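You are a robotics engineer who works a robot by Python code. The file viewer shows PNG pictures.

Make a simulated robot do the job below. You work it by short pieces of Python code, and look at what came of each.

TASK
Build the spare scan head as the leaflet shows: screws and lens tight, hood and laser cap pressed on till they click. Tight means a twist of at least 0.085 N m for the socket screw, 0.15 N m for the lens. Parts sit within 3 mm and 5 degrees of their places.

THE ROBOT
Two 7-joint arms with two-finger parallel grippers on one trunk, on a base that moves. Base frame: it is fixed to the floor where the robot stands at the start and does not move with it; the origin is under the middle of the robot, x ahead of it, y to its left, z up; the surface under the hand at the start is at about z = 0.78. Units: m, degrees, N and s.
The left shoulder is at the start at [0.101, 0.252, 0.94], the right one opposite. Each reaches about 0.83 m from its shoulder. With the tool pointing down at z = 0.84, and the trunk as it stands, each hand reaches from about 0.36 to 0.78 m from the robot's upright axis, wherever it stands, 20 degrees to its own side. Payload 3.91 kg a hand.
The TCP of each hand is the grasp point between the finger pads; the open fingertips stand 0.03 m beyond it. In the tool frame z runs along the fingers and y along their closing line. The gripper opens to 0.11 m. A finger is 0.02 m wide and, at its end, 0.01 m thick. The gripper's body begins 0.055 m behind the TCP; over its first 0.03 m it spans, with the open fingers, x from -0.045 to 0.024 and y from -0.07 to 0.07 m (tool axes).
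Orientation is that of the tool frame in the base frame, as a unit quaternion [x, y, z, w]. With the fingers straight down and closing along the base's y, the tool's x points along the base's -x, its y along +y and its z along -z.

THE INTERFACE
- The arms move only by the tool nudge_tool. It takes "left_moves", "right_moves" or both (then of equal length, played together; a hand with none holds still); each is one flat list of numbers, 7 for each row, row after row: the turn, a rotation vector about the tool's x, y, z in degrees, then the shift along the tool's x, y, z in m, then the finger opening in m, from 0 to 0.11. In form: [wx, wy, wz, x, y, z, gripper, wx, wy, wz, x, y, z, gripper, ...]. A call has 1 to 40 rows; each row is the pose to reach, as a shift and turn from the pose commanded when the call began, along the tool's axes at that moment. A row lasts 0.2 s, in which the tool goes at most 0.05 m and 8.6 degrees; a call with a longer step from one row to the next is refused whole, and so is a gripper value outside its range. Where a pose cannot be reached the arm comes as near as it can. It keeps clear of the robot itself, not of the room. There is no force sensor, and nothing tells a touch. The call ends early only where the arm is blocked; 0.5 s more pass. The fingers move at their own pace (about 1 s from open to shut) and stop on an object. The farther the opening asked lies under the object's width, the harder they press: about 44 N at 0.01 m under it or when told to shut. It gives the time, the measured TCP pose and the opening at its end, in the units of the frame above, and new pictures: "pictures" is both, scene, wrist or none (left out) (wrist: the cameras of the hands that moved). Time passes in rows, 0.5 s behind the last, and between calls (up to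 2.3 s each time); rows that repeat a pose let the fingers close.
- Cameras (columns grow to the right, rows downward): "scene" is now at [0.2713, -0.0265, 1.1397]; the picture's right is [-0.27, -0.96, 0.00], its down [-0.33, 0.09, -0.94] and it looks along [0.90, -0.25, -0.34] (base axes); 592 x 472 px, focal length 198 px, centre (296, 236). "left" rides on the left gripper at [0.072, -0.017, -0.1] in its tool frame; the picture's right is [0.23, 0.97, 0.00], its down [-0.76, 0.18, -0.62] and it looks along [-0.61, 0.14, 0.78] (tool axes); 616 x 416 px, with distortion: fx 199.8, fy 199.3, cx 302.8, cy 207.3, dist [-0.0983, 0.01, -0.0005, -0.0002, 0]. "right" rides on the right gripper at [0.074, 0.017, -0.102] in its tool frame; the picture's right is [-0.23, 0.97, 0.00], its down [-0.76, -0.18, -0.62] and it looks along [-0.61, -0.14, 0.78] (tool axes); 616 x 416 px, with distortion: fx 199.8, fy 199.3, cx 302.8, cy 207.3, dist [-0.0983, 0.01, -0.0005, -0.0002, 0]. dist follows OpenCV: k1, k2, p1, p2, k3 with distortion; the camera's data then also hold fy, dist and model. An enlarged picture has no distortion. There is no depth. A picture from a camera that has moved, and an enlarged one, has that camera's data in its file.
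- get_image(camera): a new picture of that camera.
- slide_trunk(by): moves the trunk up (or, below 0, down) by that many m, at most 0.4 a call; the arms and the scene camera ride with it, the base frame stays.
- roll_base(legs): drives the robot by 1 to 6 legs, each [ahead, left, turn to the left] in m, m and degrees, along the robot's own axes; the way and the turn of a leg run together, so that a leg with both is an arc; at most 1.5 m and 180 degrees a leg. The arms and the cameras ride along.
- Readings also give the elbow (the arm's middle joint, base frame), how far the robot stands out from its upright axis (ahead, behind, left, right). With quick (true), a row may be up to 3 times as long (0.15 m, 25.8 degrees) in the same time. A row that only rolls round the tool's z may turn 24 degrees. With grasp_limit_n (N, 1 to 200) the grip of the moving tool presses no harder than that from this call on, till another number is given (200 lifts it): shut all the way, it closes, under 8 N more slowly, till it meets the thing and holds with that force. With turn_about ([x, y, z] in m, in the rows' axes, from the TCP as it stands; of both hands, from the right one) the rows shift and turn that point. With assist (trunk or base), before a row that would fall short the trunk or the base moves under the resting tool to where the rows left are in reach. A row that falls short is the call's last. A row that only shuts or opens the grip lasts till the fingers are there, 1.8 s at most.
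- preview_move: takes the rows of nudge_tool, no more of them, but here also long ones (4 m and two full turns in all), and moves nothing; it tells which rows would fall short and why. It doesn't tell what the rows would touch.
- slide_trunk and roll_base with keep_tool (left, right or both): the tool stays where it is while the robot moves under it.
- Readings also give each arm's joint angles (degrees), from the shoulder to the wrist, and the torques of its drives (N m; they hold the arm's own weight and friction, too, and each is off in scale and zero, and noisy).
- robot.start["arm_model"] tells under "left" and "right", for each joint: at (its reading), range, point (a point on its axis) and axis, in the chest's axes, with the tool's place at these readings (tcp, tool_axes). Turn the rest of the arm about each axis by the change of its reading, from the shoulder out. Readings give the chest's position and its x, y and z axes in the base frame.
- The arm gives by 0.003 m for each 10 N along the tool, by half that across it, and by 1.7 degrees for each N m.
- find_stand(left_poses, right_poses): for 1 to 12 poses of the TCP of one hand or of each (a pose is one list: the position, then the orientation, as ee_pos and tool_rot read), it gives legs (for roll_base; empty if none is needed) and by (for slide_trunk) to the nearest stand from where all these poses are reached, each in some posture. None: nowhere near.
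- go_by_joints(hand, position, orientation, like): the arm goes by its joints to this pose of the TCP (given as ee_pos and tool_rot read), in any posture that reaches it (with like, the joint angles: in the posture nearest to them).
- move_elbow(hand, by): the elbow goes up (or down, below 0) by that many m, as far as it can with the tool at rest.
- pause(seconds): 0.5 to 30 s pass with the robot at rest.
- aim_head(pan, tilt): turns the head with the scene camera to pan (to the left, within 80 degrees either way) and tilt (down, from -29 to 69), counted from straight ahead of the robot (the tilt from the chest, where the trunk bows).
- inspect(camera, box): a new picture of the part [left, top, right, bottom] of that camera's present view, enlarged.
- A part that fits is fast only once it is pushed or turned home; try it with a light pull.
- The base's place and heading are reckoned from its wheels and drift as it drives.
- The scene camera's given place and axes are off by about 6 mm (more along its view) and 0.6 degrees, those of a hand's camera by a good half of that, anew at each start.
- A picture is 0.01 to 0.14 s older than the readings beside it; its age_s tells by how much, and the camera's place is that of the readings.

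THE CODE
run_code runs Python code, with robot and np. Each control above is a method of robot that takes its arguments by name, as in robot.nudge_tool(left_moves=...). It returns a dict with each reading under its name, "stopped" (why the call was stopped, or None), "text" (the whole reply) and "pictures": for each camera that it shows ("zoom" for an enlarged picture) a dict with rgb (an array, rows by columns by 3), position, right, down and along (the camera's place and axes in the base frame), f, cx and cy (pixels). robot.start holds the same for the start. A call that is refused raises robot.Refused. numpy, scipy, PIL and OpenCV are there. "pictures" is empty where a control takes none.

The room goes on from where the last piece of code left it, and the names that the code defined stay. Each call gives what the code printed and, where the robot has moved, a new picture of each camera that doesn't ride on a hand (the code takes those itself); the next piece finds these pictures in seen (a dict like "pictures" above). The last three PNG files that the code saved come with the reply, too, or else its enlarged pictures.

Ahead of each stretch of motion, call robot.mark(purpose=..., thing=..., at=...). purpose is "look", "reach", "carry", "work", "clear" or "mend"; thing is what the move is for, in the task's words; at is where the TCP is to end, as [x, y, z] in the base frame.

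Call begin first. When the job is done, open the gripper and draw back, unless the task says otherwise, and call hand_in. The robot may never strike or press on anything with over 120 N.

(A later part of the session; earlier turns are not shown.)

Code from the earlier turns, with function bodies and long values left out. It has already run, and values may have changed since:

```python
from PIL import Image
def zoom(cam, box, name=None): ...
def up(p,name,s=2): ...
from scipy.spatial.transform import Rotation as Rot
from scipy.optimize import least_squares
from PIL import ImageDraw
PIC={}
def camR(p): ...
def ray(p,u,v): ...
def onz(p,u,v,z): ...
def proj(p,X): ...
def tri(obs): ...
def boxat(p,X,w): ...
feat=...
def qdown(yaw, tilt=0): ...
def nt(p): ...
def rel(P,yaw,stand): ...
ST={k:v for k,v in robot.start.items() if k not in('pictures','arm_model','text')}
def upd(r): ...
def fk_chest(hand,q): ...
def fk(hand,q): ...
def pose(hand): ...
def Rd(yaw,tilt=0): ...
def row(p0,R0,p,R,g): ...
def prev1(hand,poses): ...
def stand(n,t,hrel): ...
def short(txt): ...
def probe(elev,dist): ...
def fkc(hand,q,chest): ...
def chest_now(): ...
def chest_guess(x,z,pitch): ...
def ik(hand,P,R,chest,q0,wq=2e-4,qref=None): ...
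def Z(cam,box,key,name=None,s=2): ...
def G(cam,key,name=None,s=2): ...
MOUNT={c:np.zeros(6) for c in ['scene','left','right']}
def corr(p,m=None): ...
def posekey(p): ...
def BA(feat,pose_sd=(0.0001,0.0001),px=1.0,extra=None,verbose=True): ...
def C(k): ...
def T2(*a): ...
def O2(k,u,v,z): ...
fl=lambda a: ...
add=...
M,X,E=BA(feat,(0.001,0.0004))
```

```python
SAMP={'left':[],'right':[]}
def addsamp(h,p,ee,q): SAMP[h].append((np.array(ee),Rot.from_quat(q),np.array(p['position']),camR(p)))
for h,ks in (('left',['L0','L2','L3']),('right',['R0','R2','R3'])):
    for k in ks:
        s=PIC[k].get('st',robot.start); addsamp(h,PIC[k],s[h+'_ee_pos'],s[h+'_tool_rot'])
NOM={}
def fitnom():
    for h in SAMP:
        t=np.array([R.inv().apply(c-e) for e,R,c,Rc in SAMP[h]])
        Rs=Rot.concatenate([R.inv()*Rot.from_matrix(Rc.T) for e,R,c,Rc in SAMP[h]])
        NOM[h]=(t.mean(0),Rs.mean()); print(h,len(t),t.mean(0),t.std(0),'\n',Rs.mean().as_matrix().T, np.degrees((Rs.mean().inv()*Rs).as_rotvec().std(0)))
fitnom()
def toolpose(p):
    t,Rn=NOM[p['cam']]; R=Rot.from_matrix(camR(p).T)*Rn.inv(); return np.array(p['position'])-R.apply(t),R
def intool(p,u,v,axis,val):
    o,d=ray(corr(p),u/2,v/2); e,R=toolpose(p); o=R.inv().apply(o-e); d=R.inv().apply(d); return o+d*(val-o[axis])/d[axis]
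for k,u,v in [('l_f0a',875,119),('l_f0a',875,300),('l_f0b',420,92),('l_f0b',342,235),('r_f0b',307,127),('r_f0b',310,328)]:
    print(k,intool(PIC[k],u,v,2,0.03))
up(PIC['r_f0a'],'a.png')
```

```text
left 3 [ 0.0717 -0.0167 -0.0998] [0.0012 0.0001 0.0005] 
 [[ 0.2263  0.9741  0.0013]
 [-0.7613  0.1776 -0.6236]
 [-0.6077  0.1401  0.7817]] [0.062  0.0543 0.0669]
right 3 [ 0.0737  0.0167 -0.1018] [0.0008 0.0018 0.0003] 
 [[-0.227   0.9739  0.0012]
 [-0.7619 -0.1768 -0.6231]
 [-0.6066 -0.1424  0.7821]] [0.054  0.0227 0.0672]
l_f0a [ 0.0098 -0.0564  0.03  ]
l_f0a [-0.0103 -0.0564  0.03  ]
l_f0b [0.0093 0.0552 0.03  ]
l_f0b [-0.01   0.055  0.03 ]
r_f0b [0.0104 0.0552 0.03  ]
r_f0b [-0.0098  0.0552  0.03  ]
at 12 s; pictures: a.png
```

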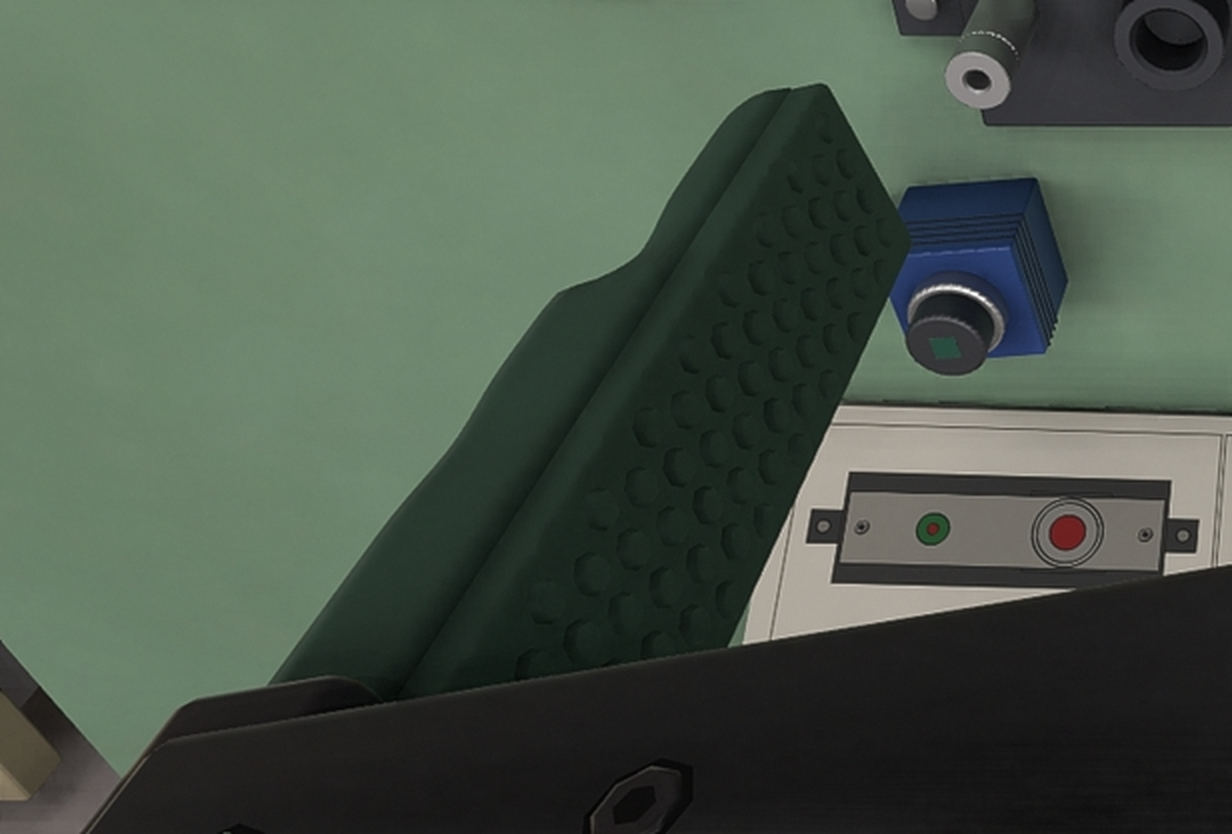

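```python
print(intool(PIC['r_f0a'],824,83,2,0.03),intool(PIC['r_f0a'],911,243,2,0.03))
st=stand(0.182,-0.213,-19); th=np.radians(st[2]); d=np.array(st[:2])
V=np.array([[np.sin(th),-(1-np.cos(th))],[1-np.cos(th),np.sin(th)]])/th
leg=np.linalg.solve(V,d); print(st,leg)
robot.mark(purpose='reach', thing='camera block and laser', at=[0.539,-0.626,0.96])
r=upd(robot.roll_base(legs=[[float(leg[0]),float(leg[1]),float(st[2])]])); print(r['text'])
S4=G('scene','S4','a.png'); L4=G('left','L4','b.png'); R4=G('right','R4','c.png')
```

```text
[ 0.0105 -0.0572  0.03  ] [-0.0091 -0.0575  0.03  ]
[np.float64(0.12724746301106926), np.float64(-0.24960184926647988), -32.5] [ 0.1946 -0.2068]
clock: 14.6
left_ee_pos: [0.6359, -0.3519, 0.9604]
left_tool_rot: [0.116, 0.993, -0.001, 0.001]
left_grip_width: 0.1104
left_joint angles: [134.7, 40.7, -95.9, 107.0, -79.2, 89.9, -95.4]
left_joint torques: [16.64, 0.63, 10.87, 0.07, 0.16, 0.07, -0.19]
left_elbow: [0.6497, -0.0445, 1.1435]
right_ee_pos: [0.5374, -0.6157, 0.9607]
right_tool_rot: [-0.654, 0.756, 0.0, 0.0]
right_grip_width: 0.1098
right_joint angles: [130.1, 23.7, -91.6, 87.4, 98.2, -92.3, -50.2]
right_joint torques: [14.87, 0.34, 7.19, -2.08, -0.08, -0.01, 0.07]
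right_elbow: [0.2618, -0.7492, 1.132]
trunk travel left (down, up): [-0.347, 0.167]
robot x, y, heading: [0.1249, -0.2435, -32.2]
stands out: [0.617, 0.307, 0.514, 0.423]
chest position: [0.1733, -0.2724, 1.0938]
chest axes: [[0.7263, -0.4569, -0.5134], [0.5322, 0.8466, -0.0006], [0.435, -0.2728, 0.8581]]
head pan, tilt: [-0.1, 60.1]
at 15 s; pictures: scene, a.png, b.png, c.png
```

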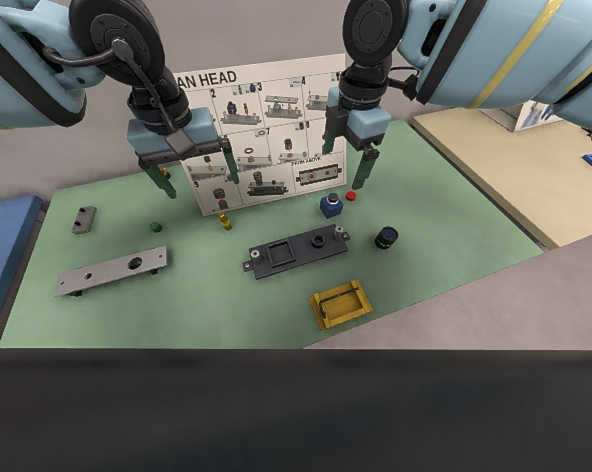

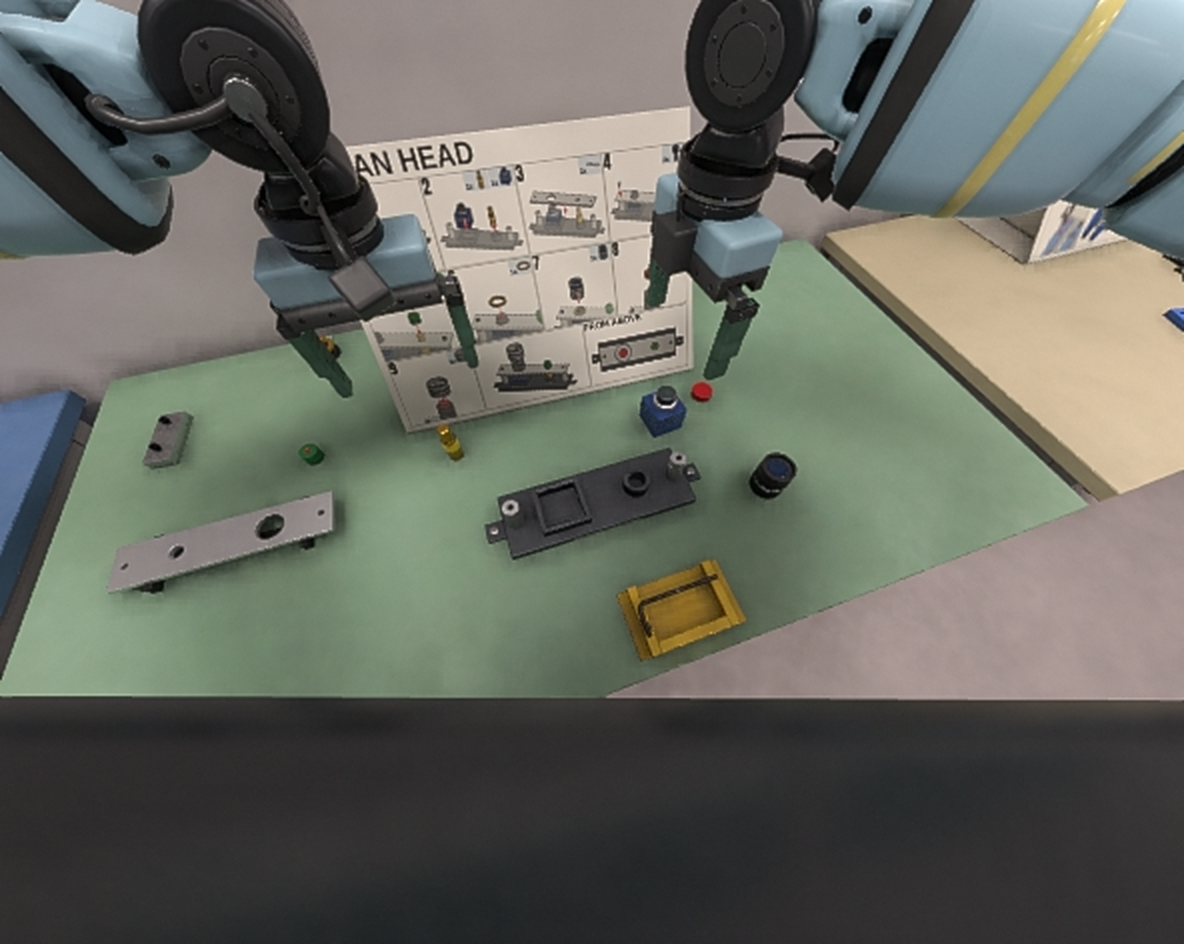

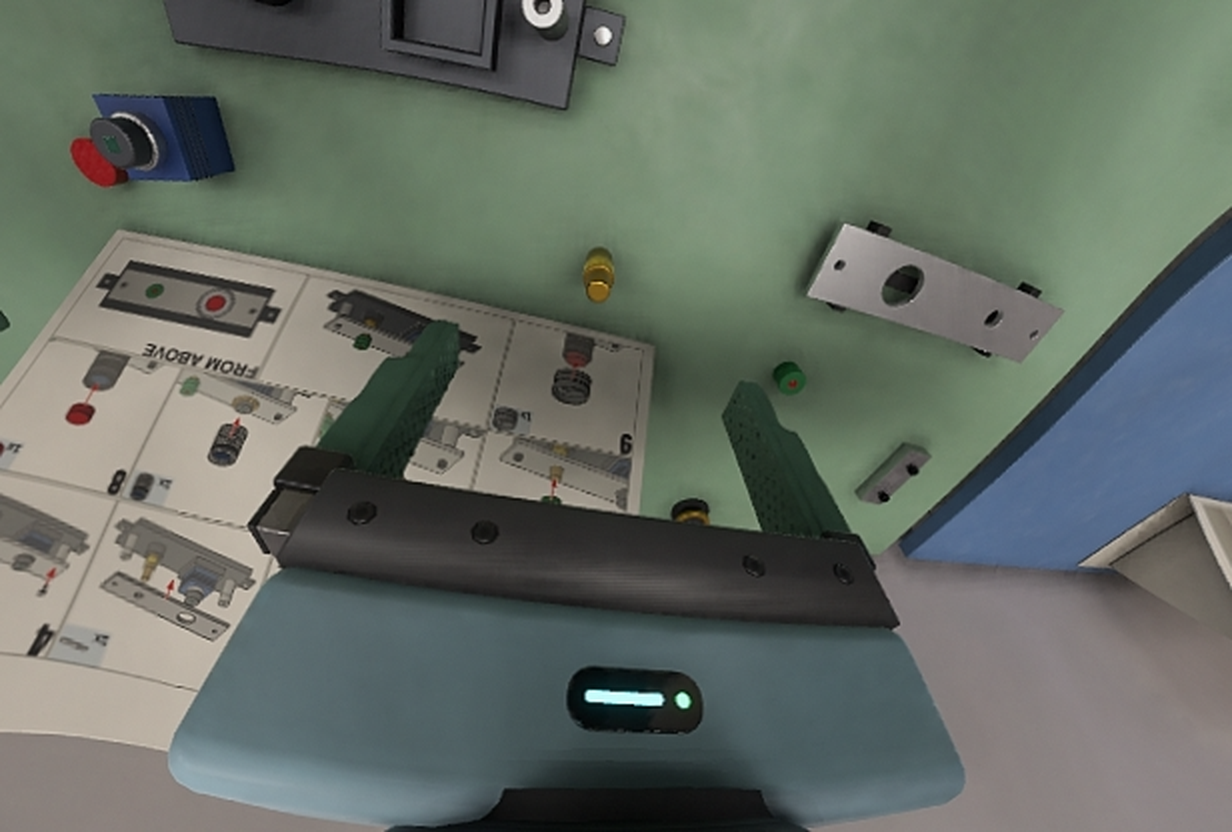

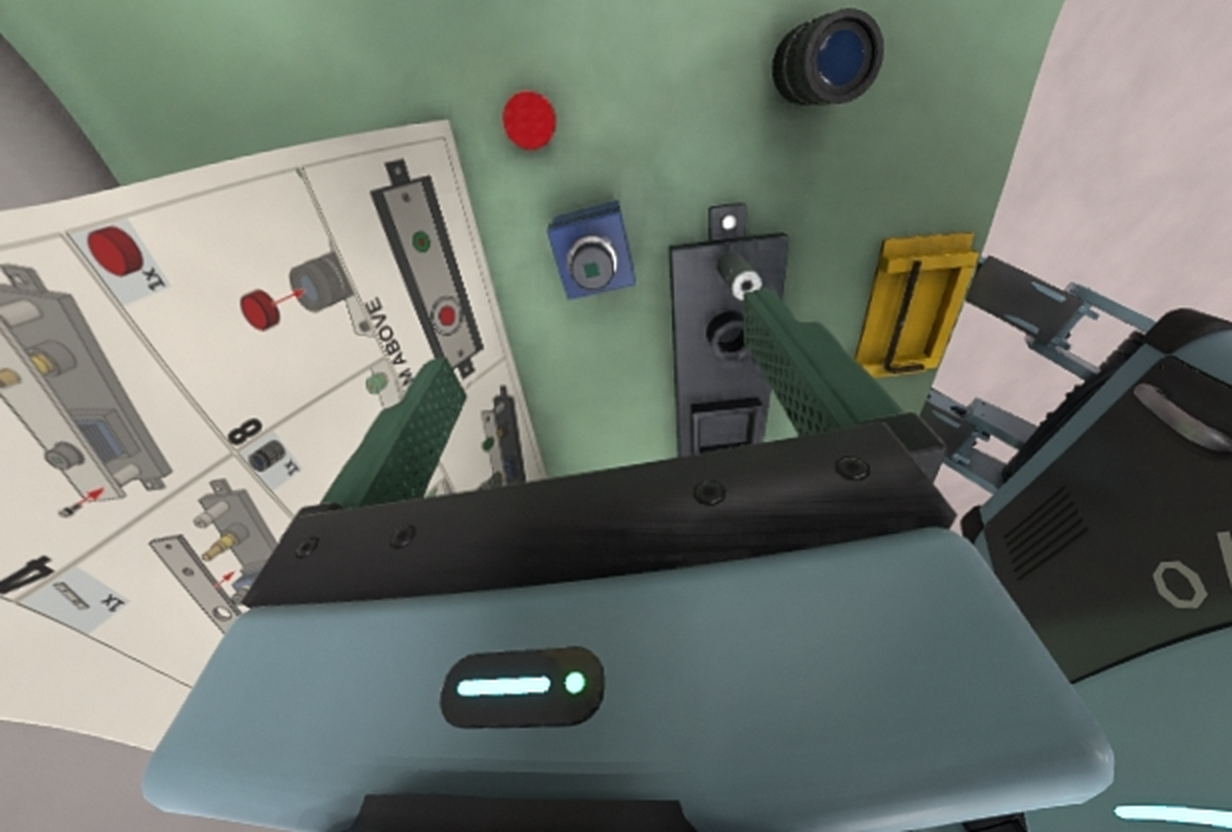

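```python
for k in PIC: PIC[k]['ep']=0 if k not in('S4','L4','R4') else 1
EP=1
def tag(p,cam,key):
    p['cam']=cam; p['ep']=EP; p['st']={k:ST[k] for k in ST if 'ee_pos' in k or 'tool_rot' in k or 'grip' in k or 'robot x' in k}; PIC[key]=p
def Z(cam,box,key,name=None,s=2):
    p=zoom(cam,box); tag(p,cam,key)
    if name: up(p,name,s)
    return p
def G(cam,key,name=None,s=2):
    p=robot.get_image(camera=cam)['pictures'][cam]; tag(p,cam,key)
    if cam!='scene': addsamp(cam,p,ST[cam+'_ee_pos'],ST[cam+'_tool_rot'])
    if name: up(p,name,s)
    return p
addsamp('left',L4,ST['left_ee_pos'],ST['left_tool_rot']); addsamp('right',R4,ST['right_ee_pos'],ST['right_tool_rot'])
Z('scene',[235,185,365,290],'s4_base','a.png')
Z('right',[240,40,420,235],'r4_base','b.png')
Z('left',[30,0,330,160],'l4_base','c.png')
Z('right',[260,90,335,160],'r4_cam')
Z('left',[265,115,335,160],'l4_laser')
Z('left',[380,100,545,265],'l4_plate')
Z('scene',[45,195,245,305],'s4_plate')
Z('right',[370,0,460,65],'r4_lens')
Z('scene',[335,185,420,255],'s4_lens')
```

```text
at 15 s; pictures: a.png, b.png, c.png
```

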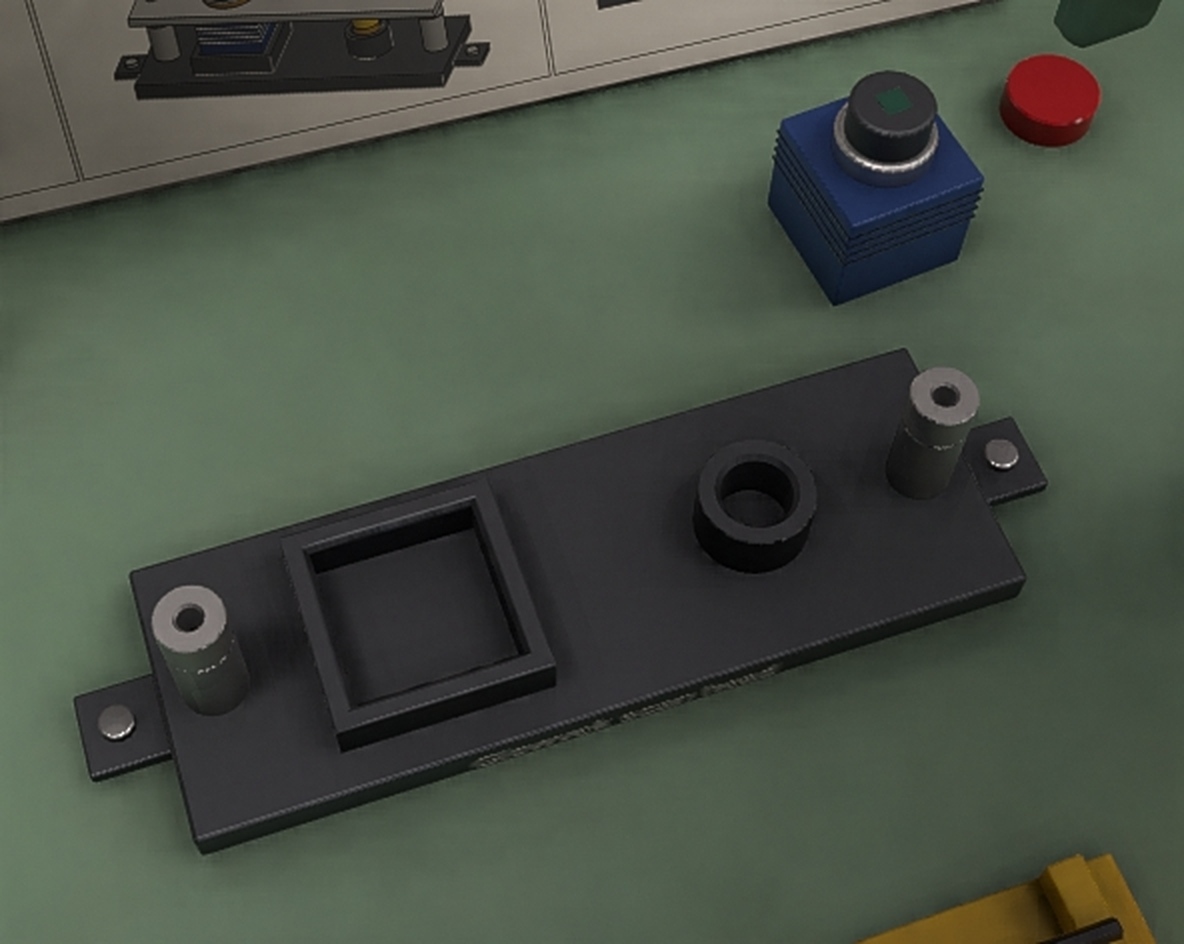

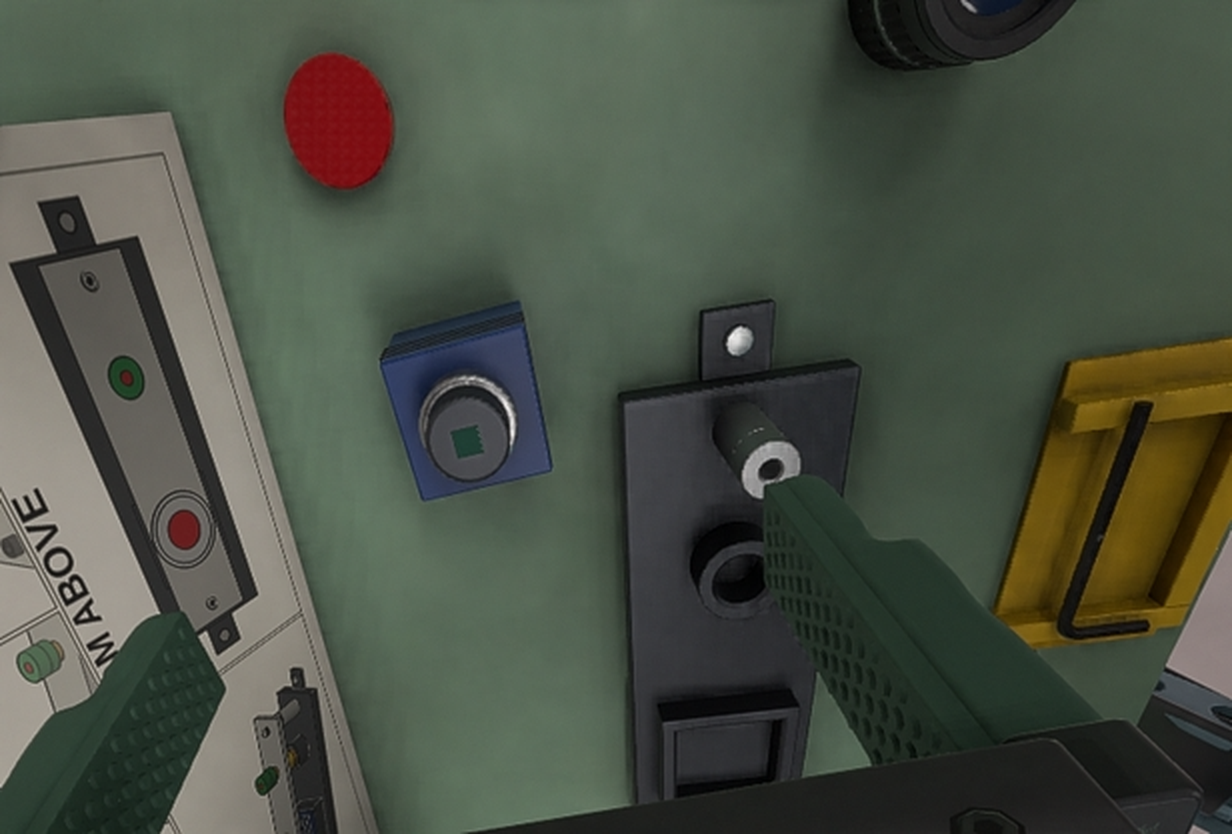

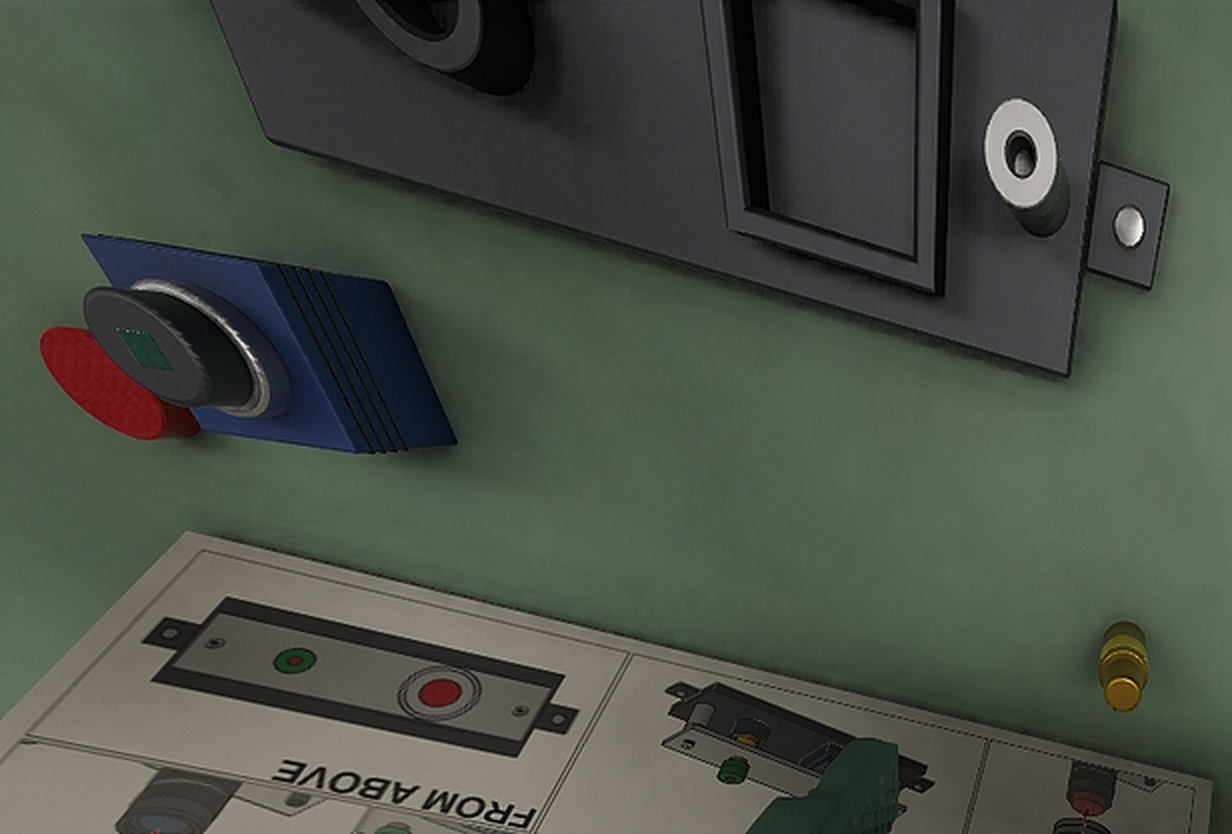

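```python
up(PIC['r4_cam'],'a.png');up(PIC['l4_plate'],'b.png');up(PIC['s4_plate'],'c.png')
```

```text
at 15 s; pictures: a.png, b.png, c.png
```

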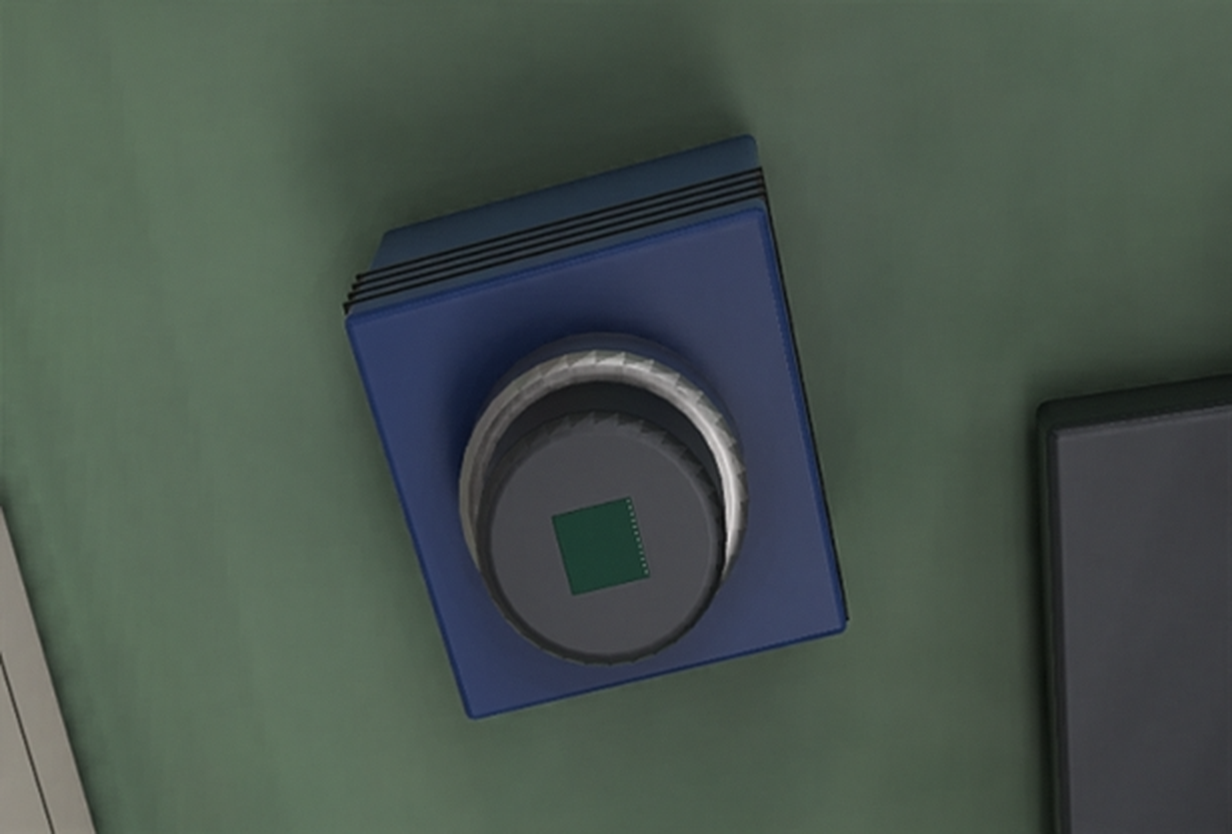

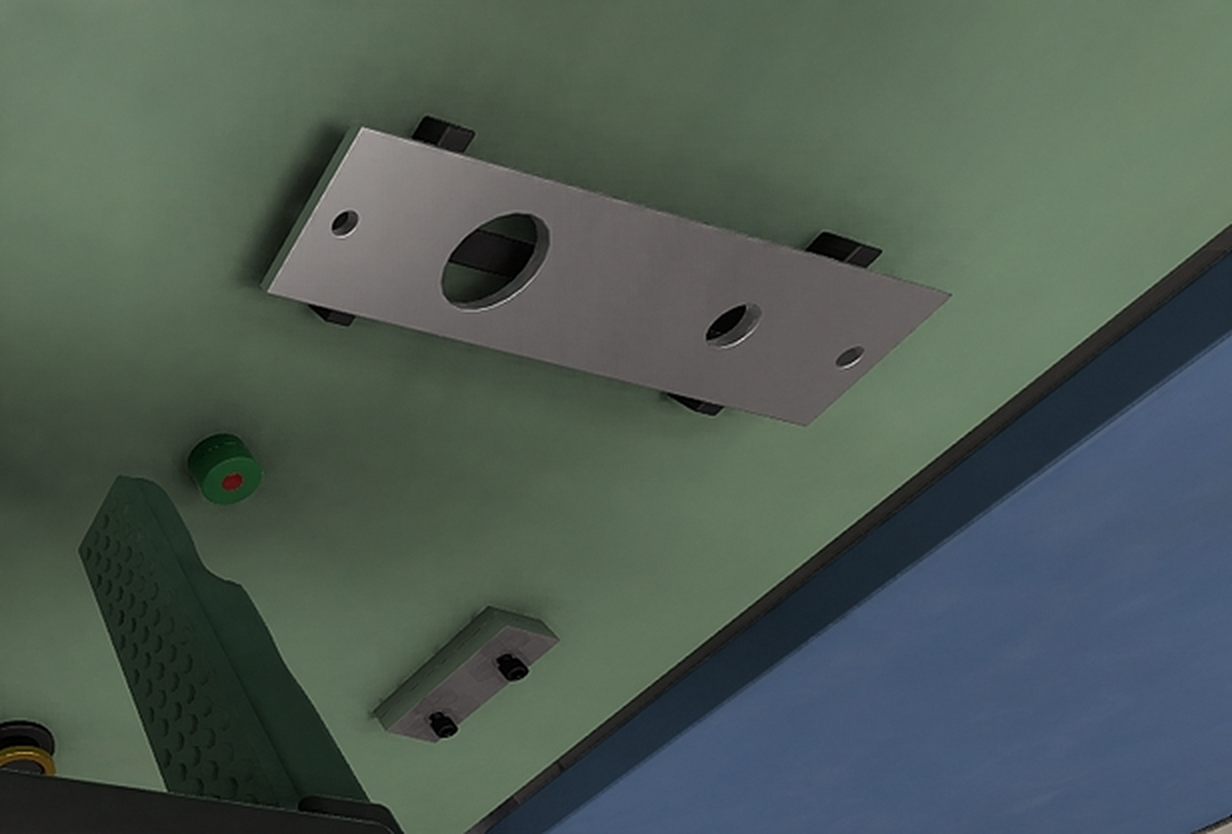

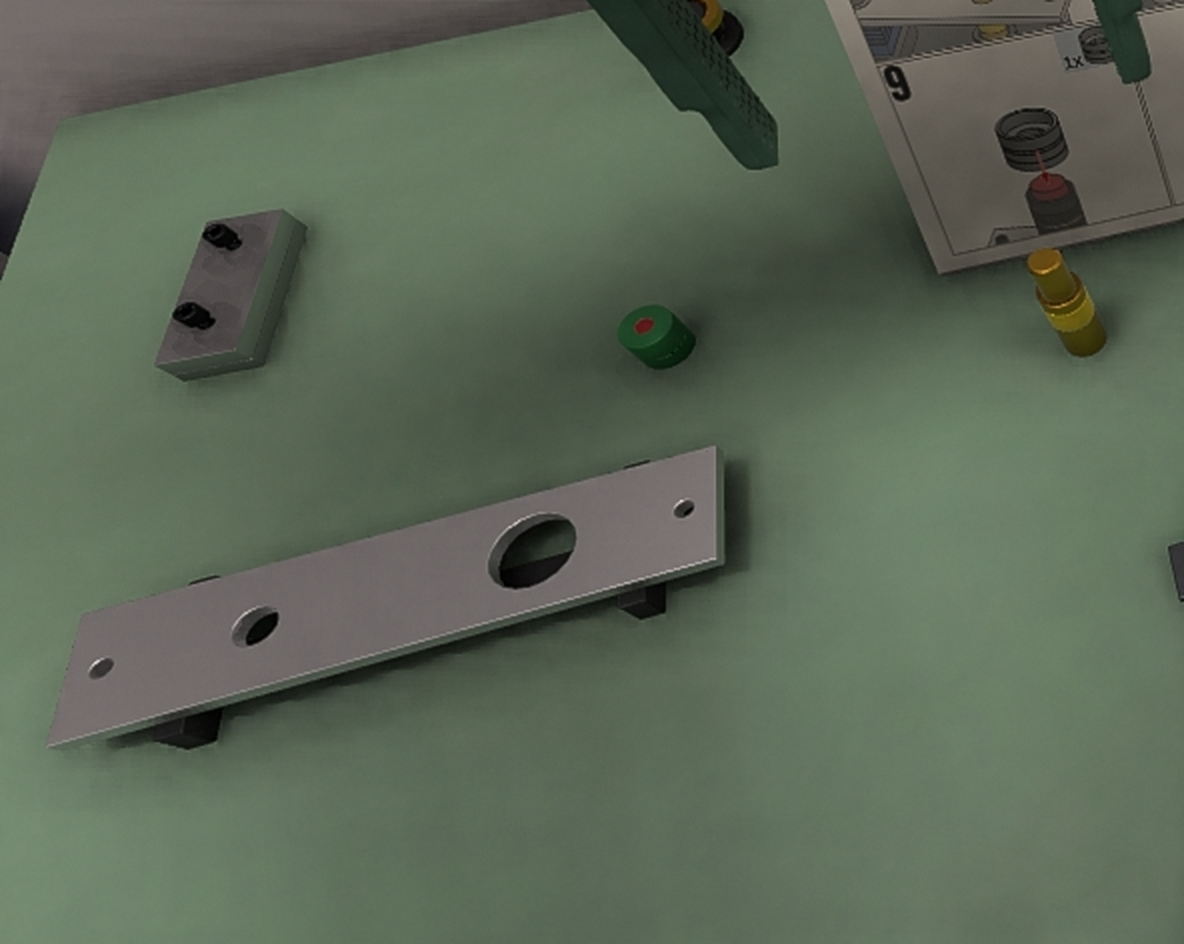

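```python
add={
'postL':[('s4_base',189,618),('l4_base',1021,154)],'postR':[('s4_base',945,395.5),('r4_base',771,468)],
'boltL':[('s4_base',116,721),('l4_base',1129,226)],'boltR':[('s4_base',1001,453),('r4_base',739,341),('s3_base',933,668),('r_base',142,324),('r2_base',223,348)],
'nearLtop':[('s4_base',195,840)],'nearRtop':[('s4_base',1026,577),('r4_base',861,369)],'farLtop':[('s4_base',130,573),('l4_base',1069,377)],'farRtop':[('s4_base',906,348),('r4_base',620,401),('l4_base',267,139)],
'sock':[('s4_base',757,490)],'pockNL':[('s4_base',337,733)],'pockNR':[('s4_base',556,667),('r4_base',799,707)],
'camtop':[('s4_base',894,101),('r4_cam',601,547),('l4_base',144,349)],
'camNR':[('s4_base',984,178),('r4_cam',766,206),('l4_base',81,234)],'camFL':[('s4_base',782,121),('r4_cam',469,719),('l4_base',356,453)],'camNLb':[('s4_base',835,305),('l4_base',388,281)],
'red':[('s4_base',1052,90),('r4_base',338,122)],'lasertop':[('s4_plate',1044,262),('l4_base',1123,695)],
'pl_h1':[('l4_plate',849.5,357),('s4_plate',101,668)],'pl_h2':[('l4_plate',733,325.5),('s4_plate',255.5,626)],'pl_h4':[('l4_plate',344,224),('s4_plate',684,508)],
'pl_NL':[('l4_plate',952,295),('s4_plate',48,747)],'pl_FL':[('l4_plate',806,426),('s4_plate',82,614)],'pl_NR':[('l4_plate',363,127),('s4_plate',718,558)],'pl_FR':[('l4_plate',267,291),('s4_plate',716,446)],
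'captop':[('l4_plate',232,482),('s4_plate',644,326)],'blkNL':[('l4_plate',559,639),('s4_plate',155,365)],'blkFR':[('l4_plate',384,729),('s4_plate',283,209)],
}
for k,v in add.items(): feat.setdefault(k,[]); feat[k]+=v
fitnom()
EPT={0:np.zeros(3)}
FING=[('l_f0a',875,119,(0.01,-1)),('l_f0a',875,300,(-0.01,-1)),('l_f0b',420,92,(0.01,1)),('l_f0b',342,235,(-0.01,1)),('r_f0b',307,127,(0.01,1)),('r_f0b',310,328,(-0.01,1)),('r_f0a',824,83,(0.01,-1)),('r_f0a',911,243,(-0.01,-1))]
def corr(p,m=None,ept=None):
    m=MOUNT[p['cam']] if m is None else m
    Rc=camR(p); Rn=Rot.from_rotvec(m[:3]).as_matrix().T@Rc
    q={k:v for k,v in p.items()}; pos=np.array(p['position'])+Rc.T@m[3:]
    e=(EPT if ept is None else ept).get(p.get('ep',EP))
    if e is not None and np.any(e):
        c,s=np.cos(e[2]),np.sin(e[2]); Rz=np.array([[c,-s,0],[s,c,0],[0,0,1]]); pos=Rz@pos+[e[0],e[1],0]; Rn=Rn@Rz.T
    q['position']=pos; q['right'],q['down'],q['along']=Rn
    return q
def intool(p,u,v,axis,val,m=None):
    o,d=ray(corr(p,m,{}),u/2,v/2); e,R=toolpose(p); o=R.inv().apply(o-e); d=R.inv().apply(d); return o+d*(val-o[axis])/d[axis]
def BA(feat,pose_sd=(0.001,0.0004),px=1.0,verbose=True):
    names=list(feat); cams=['scene','left','right']; eps=sorted(EPT)
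    pics=sorted({o[0] for n in names for o in feat[n]})
    groups=[];gi={}
    for k in pics:
        for i,g in enumerate(groups):
            if PIC[g]['cam']==PIC[k]['cam'] and np.linalg.norm(PIC[g]['position']-PIC[k]['position'])<0.0006 and np.linalg.norm(camR(PIC[g])-camR(PIC[k]))<0.003: gi[k]=i;break
        else: gi[k]=len(groups); groups.append(k)
    X0=np.array([tri([(corr(PIC[k]),u/2,v/2) for k,u,v in feat[n]])[0] for n in names])
    a=18+3*len(eps)+2; b=a+6*len(groups)
    x0=np.r_[np.concatenate([MOUNT[c] for c in cams]),np.concatenate([EPT[e] for e in eps]),0,0,np.zeros(6*len(groups)),X0.ravel()]
    ob={k:([i for i,n in enumerate(names) for o in feat[n] if o[0]==k],np.array([o[1:] for n in names for o in feat[n] if o[0]==k],float)) for k in pics}
    sd={'scene':np.r_[[0.008]*3,0.005,0.005,0.012],'left':np.r_[[0.005]*3,0.006,0.006,0.01],'right':np.r_[[0.005]*3,0.006,0.006,0.01]}
    psd=np.r_[[pose_sd[0]]*3,[pose_sd[1]]*3]
    def f(x):
        M={c:x[6*i:6*i+6] for i,c in enumerate(cams)}; ept={e:x[18+3*i:21+3*i] for i,e in enumerate(eps)}
        E=x[a:b].reshape(-1,6); X=x[b:].reshape(-1,3); dz,dy=x[a-2:a]
        res=[]
        for k in pics:
            idx,uv=ob[k]; res.append(((proj(corr(PIC[k],M[PIC[k]['cam']]+E[gi[k]],ept),X[idx])*2-uv)/px).ravel())
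        res+= [M[c]/sd[c] for c in cams]+[(E/psd).ravel(),x[18:a-2]/0.05,[dz/0.0005,dy/0.0006]]
        for k,u,v,(xx,sg) in FING:
            res.append((intool(PIC[k],u,v,2,0.03+dz,M[PIC[k]['cam']])[:2]-[xx,sg*(0.055+dy)])/0.0006)
        return np.concatenate(res)
    s=least_squares(f,x0,x_scale=1e-3,loss='soft_l1',f_scale=2.0)
    x=s.x; M={c:x[6*i:6*i+6] for i,c in enumerate(cams)}; X=dict(zip(names,x[b:].reshape(-1,3))); ept={e:x[18+3*i:21+3*i] for i,e in enumerate(eps)}
    cov=np.linalg.inv(s.jac.T@s.jac); sdv=np.sqrt(np.diag(cov))
    if verbose:
        print('cost',s.cost,'n',len(s.fun),ept,'finger dz,dy',x[a-2:a],'res',np.round(s.fun[-2*len(FING):]*0.6,2))
        for i,c in enumerate(cams): print(c,np.degrees(M[c][:3]),M[c][3:]*1000,'+-',np.round(np.degrees(sdv[6*i:6*i+3]),2),np.round(sdv[6*i+3:6*i+6]*1000,1))
        j=0
        for k in pics:
            n=len(ob[k][0]); e=s.fun[j:j+2*n].reshape(-1,2)*px; j+=2*n
            w=np.argmax(np.linalg.norm(e,axis=1))
            if np.linalg.norm(e[w])>2.5: print('  ',k,n,'rms',round(float(np.sqrt((e**2).mean())),2),'worst',names[ob[k][0][w]],np.round(e[w],1))
    return M,X,{groups[i]:e for i,e in enumerate(x[a:b].reshape(-1,6))},ept
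M,X,E,ept=BA(feat)
MOUNT.update(M); F=dict(X); EPT.update(ept)
for k,v in X.items(): print(k,v,nt(v))
for k,v in E.items(): print(k,np.degrees(v[:3]),v[3:]*1000)
```

```text
left 4 [ 0.0717 -0.0172 -0.0996] [0.0011 0.001  0.0006] 
 [[ 0.2264  0.974   0.001 ]
 [-0.7615  0.1776 -0.6233]
 [-0.6073  0.1404  0.782 ]] [0.0695 0.0558 0.0583]
right 4 [ 0.074   0.0168 -0.1018] [0.0008 0.0016 0.0003] 
 [[-0.2274  0.9738  0.0017]
 [-0.762  -0.1769 -0.623 ]
 [-0.6064 -0.143   0.7822]] [0.0486 0.0671 0.0587]
cost 158.49824084882607 n 593 {0: array([-0.002 ,  0.0036,  0.0049])} finger dz,dy [-0.      0.0008] res [ 0.08 -0.3  -0.01 -0.3  -0.25 -0.02  0.42 -0.19 -0.03 -0.28 -0.09 -0.26 -0.01 -0.35  0.47 -0.55]
scene [ 0.4429  0.1005 -0.2638] [ 0.3957 -3.0654 11.781 ] +- [0.07 0.06 0.05] [0.5 0.6 0.6]
left [-0.1265  0.2663  0.1764] [  1.404   -7.3434 -11.5978] +- [0.07 0.06 0.06] [0.3 0.4 0.7]
right [0.0472 0.2914 0.138 ] [4.2401 1.9293 1.2729] +- [0.08 0.06 0.06] [0.3 0.4 0.7]
   l4_base 9 rms 0.81 worst farLtop [-1.7 -2. ]
   l_base 14 rms 0.89 worst pockNL [0.7 2.5]
   r4_cam 3 rms 1.42 worst camNR [-2.8  1.6]
   r_left 5 rms 1.15 worst pl_FL [-2.2 -1.4]
   s2_base 16 rms 1.06 worst camNLb [-2.9  0.5]
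   s4_base 16 rms 0.84 worst pockNR [-0.6 -2.8]
postL [ 0.5047 -0.3787  0.8311] [ 0.5792 -0.2504]
postR [ 0.4585 -0.5735  0.8309] [ 0.5797 -0.4506]
boltL [ 0.5112 -0.3524  0.7868] [ 0.5794 -0.2233]
nearLtop [ 0.47   -0.3555  0.7905] [ 0.54  -0.236]
nearRtop [ 0.4172 -0.5778  0.7908] [ 0.5406 -0.4644]
farLtop [ 0.5463 -0.3736  0.7908] [ 0.6184 -0.2357]
farRtop [ 0.4937 -0.5967  0.7902] [ 0.6193 -0.465 ]
nearLbot [ 0.4695 -0.3552  0.7805] [ 0.5395 -0.2358]
sock [ 0.4698 -0.5244  0.8088] [ 0.5792 -0.4003]
pockNL [ 0.471  -0.3977  0.8044] [ 0.5508 -0.2767]
pockNR [ 0.4577 -0.4535  0.8047] [ 0.5509 -0.3341]
camtop [ 0.5403 -0.6176  0.8397] [ 0.6696 -0.4744]
pl_h1 [0.6786 0.0032 0.7993] [0.6591 0.1616]
pl_h2 [ 0.667  -0.0455  0.7992] [0.6592 0.1114]
pl_NL [0.6563 0.0204 0.7987] [0.6334 0.1731]
pl_FL [0.7064 0.009  0.7988] [0.6848 0.1736]
pl_NR [ 0.6043 -0.1971  0.7988] [ 0.6336 -0.0506]
scrN [ 0.8376 -0.0347  0.8025] [0.8226 0.1618]
blkNL [ 0.8249 -0.0144  0.7932] [0.8054 0.1786]
blkNR [ 0.8152 -0.0443  0.7932] [0.803  0.1473]
hoodtop [0.4745 0.0837 0.8108] [0.4419 0.1922]
camNR [ 0.5159 -0.636   0.8185] [ 0.6501 -0.498 ]
camFL [ 0.5647 -0.5991  0.819 ] [ 0.689  -0.4508]
camNLb [ 0.522  -0.5935  0.7797] [ 0.6461 -0.4553]
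red [ 0.5475 -0.6977  0.7901] [ 0.6953 -0.5506]
lasertop [ 0.6371 -0.3558  0.8388] [ 0.7025 -0.1972]
pl_h4 [ 0.6322 -0.1918  0.7992] [ 0.6595 -0.0389]
pl_FR [ 0.654 -0.209  0.799] [ 0.6847 -0.0506]
scrF [ 0.8795 -0.0482  0.8027] [0.8665 0.1584]
blkFL [ 0.9007 -0.0385  0.7932] [0.8848 0.1728]
blkFR [ 0.8913 -0.0684  0.7929] [0.8827 0.1415]
blkNRb [ 0.8147 -0.0445  0.78  ] [0.8026 0.1469]
captop [ 0.7314 -0.1969  0.7973] [ 0.7572 -0.0207]
ringtop [ 0.9201 -0.2557  0.797 ] [ 0.9544 -0.0338]
boltR [ 0.4525 -0.5997  0.7866] [ 0.58   -0.4775]
l2_base [-0.0321  0.0205  0.0192] [-0.4564  0.0454  0.1679]
l3_plate [0.0298 0.0199 0.022 ] [ 0.1641 -0.6529 -0.1669]
l4_base [-0.0875 -0.0221  0.0224] [-0.0282  0.1669 -0.6386]
l_base [ 0.1074 -0.03   -0.0703] [-0.054   0.0973  0.4921]
r2_base [-0.044  -0.0242 -0.0198] [-0.0978  0.18   -0.1262]
r3_plate [-0.0134 -0.0707  0.0106] [-0.5426  0.0968  0.2124]
r4_base [-0.002   0.0188 -0.0282] [-0.1404 -0.0765  0.4632]
r_base [0.0635 0.0393 0.0409] [ 0.0809 -0.137  -0.7025]
s2_base [ 0.0217  0.0003 -0.0064] [ 0.2733  0.026  -0.0455]
s3_base [-0.0123 -0.0006 -0.014 ] [-0.3744 -0.0428 -0.0925]
s4_base [-0.0012  0.0009  0.0396] [0.0931 0.0263 0.1274]
s_base [-0.0016  0.001  -0.0215] [-0.0095 -0.0284  0.0232]
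at 15 s; pictures: none, as the robot has not moved
```

```python
from scipy.ndimage import map_coordinates, gaussian_filter
from scipy.spatial.transform import Slerp
GR={'left':0.11,'right':0.11}; CUR={}
def look(hand,key=None,name=None):
    p=G(hand,key or hand+'_last',name); CUR[hand]=toolpose(p); return p
def yawof(R):
    x=-R.apply([1,0,0]); return float(np.degrees(np.arctan2(x[1],x[0])))
def show(hand):
    e,R=CUR[hand]; z=R.apply([0,0,1])
    print(hand,'tcp',e,'yaw %.2f'%yawof(R),'lean',np.degrees(z[:2]).round(2),'grip',ST[hand+'_grip_width'],'q',ST[hand+'_joint angles'],'tq',ST[hand+'_joint torques'])
def plan(hand,wps,v=0.04,w=8.0,rad=0.03,start=None,ease=True):
    # wps: (pos, yaw in degrees unwrapped or None, grip or None[, speed]); the tool ends upright
    e,R0_=start or CUR[hand]; y0=yawof(R0_)
    P=[np.array(e)];Y=[y0];Gs=[GR[hand]];Vs=[]
    for wp in wps:
        P.append(np.array(wp[0],float)); 
        y=Y[-1] if wp[1] is None else wp[1]
        Y.append(y); Gs.append(Gs[-1] if wp[2] is None else wp[2]); Vs.append(wp[3] if len(wp)>3 else v)
    S=np.c_[np.array(P),Y,Gs]; dense=[S[0]];vel=[]
    n=len(S)
    def cut(i,j):
        L=np.linalg.norm(S[j,:3]-S[i,:3]); return S[i]+(S[j]-S[i])*min(0.45,rad/max(L,1e-9))
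    for i in range(1,n):
        a=dense[-1]; b=cut(i,i-1) if i<n-1 else S[i]
        for s in np.linspace(0,1,60)[1:]: dense.append(a+(b-a)*s); vel.append(Vs[i-1])
        if i<n-1:
            c=cut(i,i+1)
            for s in np.linspace(0,1,40)[1:]: dense.append((1-s)**2*b+2*s*(1-s)*S[i]+s*s*c); vel.append(Vs[i-1]*(1-s)+Vs[i]*s)
    D=np.array(dense); dd=np.diff(D,axis=0)
    dt=np.maximum(np.linalg.norm(dd[:,:3],axis=1)/np.array(vel),np.abs(dd[:,3])/w)+1e-9
    T=np.r_[0,np.cumsum(dt)]; N=int(np.ceil(T[-1]+(1.0 if ease else 0)))
    wts=np.ones(N)
    if ease and N>=3: wts[0]=0.55; wts[-1]=0.45
    ts=np.cumsum(wts)/wts.sum()*T[-1]
    Q=np.stack([np.interp(ts,T,D[:,k]) for k in range(5)],1)
    lean0=(Rd(y0).inv()*R0_).as_rotvec()
    rows=[];prevw=np.zeros(3)
    for i,q in enumerate(Q):
        f=min(1,(i+1)/max(1,min(N,3)))
        Rw=Rd(q[3])*Rot.from_rotvec(lean0*(1-f))
        dy=q[3]-y0
        wv=(R0_.inv()*Rw).as_rotvec(degrees=True)
        if abs(dy)>150:
            nrm=np.linalg.norm(wv); ax=wv/max(nrm,1e-9)
            cands=[ax*(nrm+360*k) for k in (-1,0,1)]; wv=min(cands,key=lambda c:np.linalg.norm(c-[0,0,-dy]))
        rows.append(list(wv)+list(R0_.inv().apply(q[:3]-e))+[float(np.clip(q[4],0,0.11))])
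    return np.array(rows)
def send(hand,rows,**kw):
    r=upd(robot.nudge_tool(**{hand+'_moves':fl(np.array(rows).ravel())},**kw)); GR[hand]=float(rows[-1][6])
    odd={k:v for k,v in r.items() if k not in BASEKEYS}
    if r['stopped'] or odd: print('!!',r['stopped'],odd)
    look(hand); return r
BASEKEYS=set(robot.start.keys())
def pv(hand,rows,**kw): return robot.preview_move(**{hand+'_moves':fl(np.array(rows).ravel())},**kw)['text']
def go(hand,wps,check=True,tail=None,sendkw={},**kw):
    rows=plan(hand,wps,**kw)
    if tail is not None: rows=np.vstack([rows]+[np.r_[rows[-1][:6],g] for g in tail])
    assert len(rows)<=40,len(rows)
    if check:
        t=pv(hand,rows)
        if 'every row' not in t: print('NOT SENT',t); return None
    r=send(hand,rows,**sendkw); print('rows',len(rows),'err mm',((CUR[hand][0]-np.array(wps[-1][0]))*1000).round(2)); show(hand); return r
def grip(hand,g,n=1,**kw):
    r=send(hand,[[0,0,0,0,0,0,g]]*n,**kw); show(hand); return r
def nudge(hand,d,n=1,dyaw=0,g=None,**kw):
    R=CUR[hand][1]; s=R.inv().apply(d); g=GR[hand] if g is None else g
    r=send(hand,[[0,0,-dyaw*(i+1)/n]+list(s*(i+1)/n)+[g] for i in range(n)],**kw); show(hand); return r
def circ(c,r,n=90,a0=0,a1=360,R=None):
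    a=np.radians(np.linspace(a0,a1,n)); v=np.c_[r*np.cos(a),r*np.sin(a),0*a]
    return np.array(c)+(v if R is None else R.apply(v))
def overlay(k,curves,name,s=2,gamma=1.0,crop=None,pts=None):
    p=C(k); rgb=(255*(p['rgb']/255.)**gamma).astype(np.uint8)
    im=Image.fromarray(rgb).resize((rgb.shape[1]*s,rgb.shape[0]*s),Image.LANCZOS); d=ImageDraw.Draw(im)
    cols=['red','cyan','yellow','magenta','lime','orange','white']
    for i,cv in enumerate(curves):
        uv=proj(p,cv)*s
        for u,v in uv: d.ellipse([u-1,v-1,u+1,v+1],fill=cols[i%7])
    if pts is not None:
        for u,v in pts*s: d.ellipse([u-1,v-1,u+1,v+1],fill='white')
    if crop: im=im.crop(crop)
    im.save(name)
def edges(p,X,win=5,sign=0,sig=0.8,minmag=2.0):
    # X: closely spaced 3D points along a curve -> subpixel edge points along the normals
    uv=proj(p,X); tg=np.gradient(uv,axis=0); tg/=np.linalg.norm(tg,axis=1)[:,None]; nr=np.c_[tg[:,1],-tg[:,0]]
    img=gaussian_filter(p['rgb'].astype(float),(sig,sig,0)); o=np.arange(-win,win+.01,.25); out=[]
    H,W=img.shape[:2]
    for i,(a,n_,t_) in enumerate(zip(uv,nr,tg)):
        if not(win+2<a[0]<W-win-2 and win+2<a[1]<H-win-2): continue
        pr=0
        for j in(-1,0,1):
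            xy=a+j*t_+o[:,None]*n_-0.5
            pr=pr+np.stack([map_coordinates(img[:,:,c],[xy[:,1],xy[:,0]],order=1) for c in range(3)],1)/3
        g=np.gradient(gaussian_filter(pr,(2,0)),axis=0)*4
        m=np.linalg.norm(g,axis=1) if sign==0 else np.maximum(0,sign*g.sum(1))/np.sqrt(3)
        j=int(np.argmax(m))
        if 0<j<len(o)-1 and m[j]>minmag:
            dl=(m[j-1]-m[j+1])/(2*(m[j-1]-2*m[j]+m[j+1])+1e-12); out.append((i,a+(o[j]+dl*.25)*n_,n_,m[j]))
    return out
def fitcurves(keys,model,x0,wins=(6,3,2),scale=0.7,prior=None,verbose=True):
    # model(x) -> list of (key, points, sign)
    x=np.array(x0,float); cp={k:C(k) for k in keys}
    for win in wins:
        obs=[edges(cp[k],X,win,sg) for k,X,sg in model(x)]
        def f(y):
            res=[]
            for (k,X,sg),ob in zip(model(y),obs):
                if ob:
                    uv=proj(cp[k],X[[o[0] for o in ob]]); res.append(((uv-np.array([o[1] for o in ob]))*np.array([o[2] for o in ob])).sum(1))
            if prior: res.append(np.atleast_1d(prior(y)))
            return np.concatenate(res)
        s=least_squares(f,x,loss='cauchy',f_scale=scale,x_scale='jac'); x=s.x
    if verbose: print('fit',np.round(x,5),'n',len(s.fun),'median |r|',np.median(np.abs(s.fun)).round(2),'inliers',(np.abs(s.fun)<0.8).mean().round(2))
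    return x
def seg(a,b,n=30,m=0.1): return np.array(a)+np.linspace(m,1-m,n)[:,None]*(np.array(b)-np.array(a))
A0=(F['postL']+F['postR'])/2; uA=F['postL']-F['postR']; uA[2]=0; uA/=np.linalg.norm(uA); vA=np.array([uA[1],-uA[0],0]); yawA=np.degrees(np.arctan2(vA[1],vA[0]))
def AW(u,v,z): return np.r_[(A0+u*uA+v*vA)[:2],z]
def WA(p): return np.array([(p-A0)@uA,(p-A0)@vA,p[2]])
print(A0,yawA)
for uv in [(310,560),(473,504),(527,652),(352,706)]: print('pocket inner',WA(O2('s4_base',*uv,0.803)))
for k in ['pockNL','pockNR','sock']: print(k,WA(F[k]))
cs=np.array([O2('r4_cam',*uv,0.819) for uv in [(344,319),(766,206),(847,631),(469,719)]]); print(cs.mean(0),[ (round(np.linalg.norm(cs[i]-cs[i-1]),4),round(np.degrees(np.arctan2(*(cs[i]-cs[i-1])[[1,0]]))%90,2)) for i in range(4)])
camC=cs.mean(0)
look('left'); look('right'); show('left'); show('right')
up(PIC['l4_laser'],'a.png')
```

```text
[ 0.4816 -0.4761  0.831 ] -13.355093434469659
pocket inner [0.068 0.021 0.803]
pocket inner [0.0223 0.0235 0.803 ]
pocket inner [ 0.0221 -0.0223  0.803 ]
pocket inner [ 0.0684 -0.0223  0.803 ]
pockNL [ 0.0738 -0.0284  0.8044]
pockNR [ 0.0164 -0.0285  0.8047]
sock [-0.0498 -0.0003  0.8088]
[ 0.5401 -0.6177  0.819 ] [(np.float64(0.0434), np.float64(82.22)), (np.float64(0.0439), np.float64(82.23)), (np.float64(0.0437), np.float64(81.83)), (np.float64(0.0436), np.float64(81.93))]
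left tcp [ 0.6354 -0.3534  0.9596] yaw -13.30 lean [ 0.02 -0.08] grip 0.1104 q [134.7, 40.7, -95.9, 107.0, -79.2, 89.9, -95.4] tq [16.64, 0.63, 10.87, 0.07, 0.16, 0.07, -0.19]
right tcp [ 0.5373 -0.6167  0.9607] yaw 81.64 lean [ 0.06 -0.05] grip 0.1098 q [130.1, 23.7, -91.6, 87.4, 98.2, -92.3, -50.2] tq [14.87, 0.34, 7.19, -2.08, -0.08, -0.01, 0.07]
at 15 s; pictures: a.png
```

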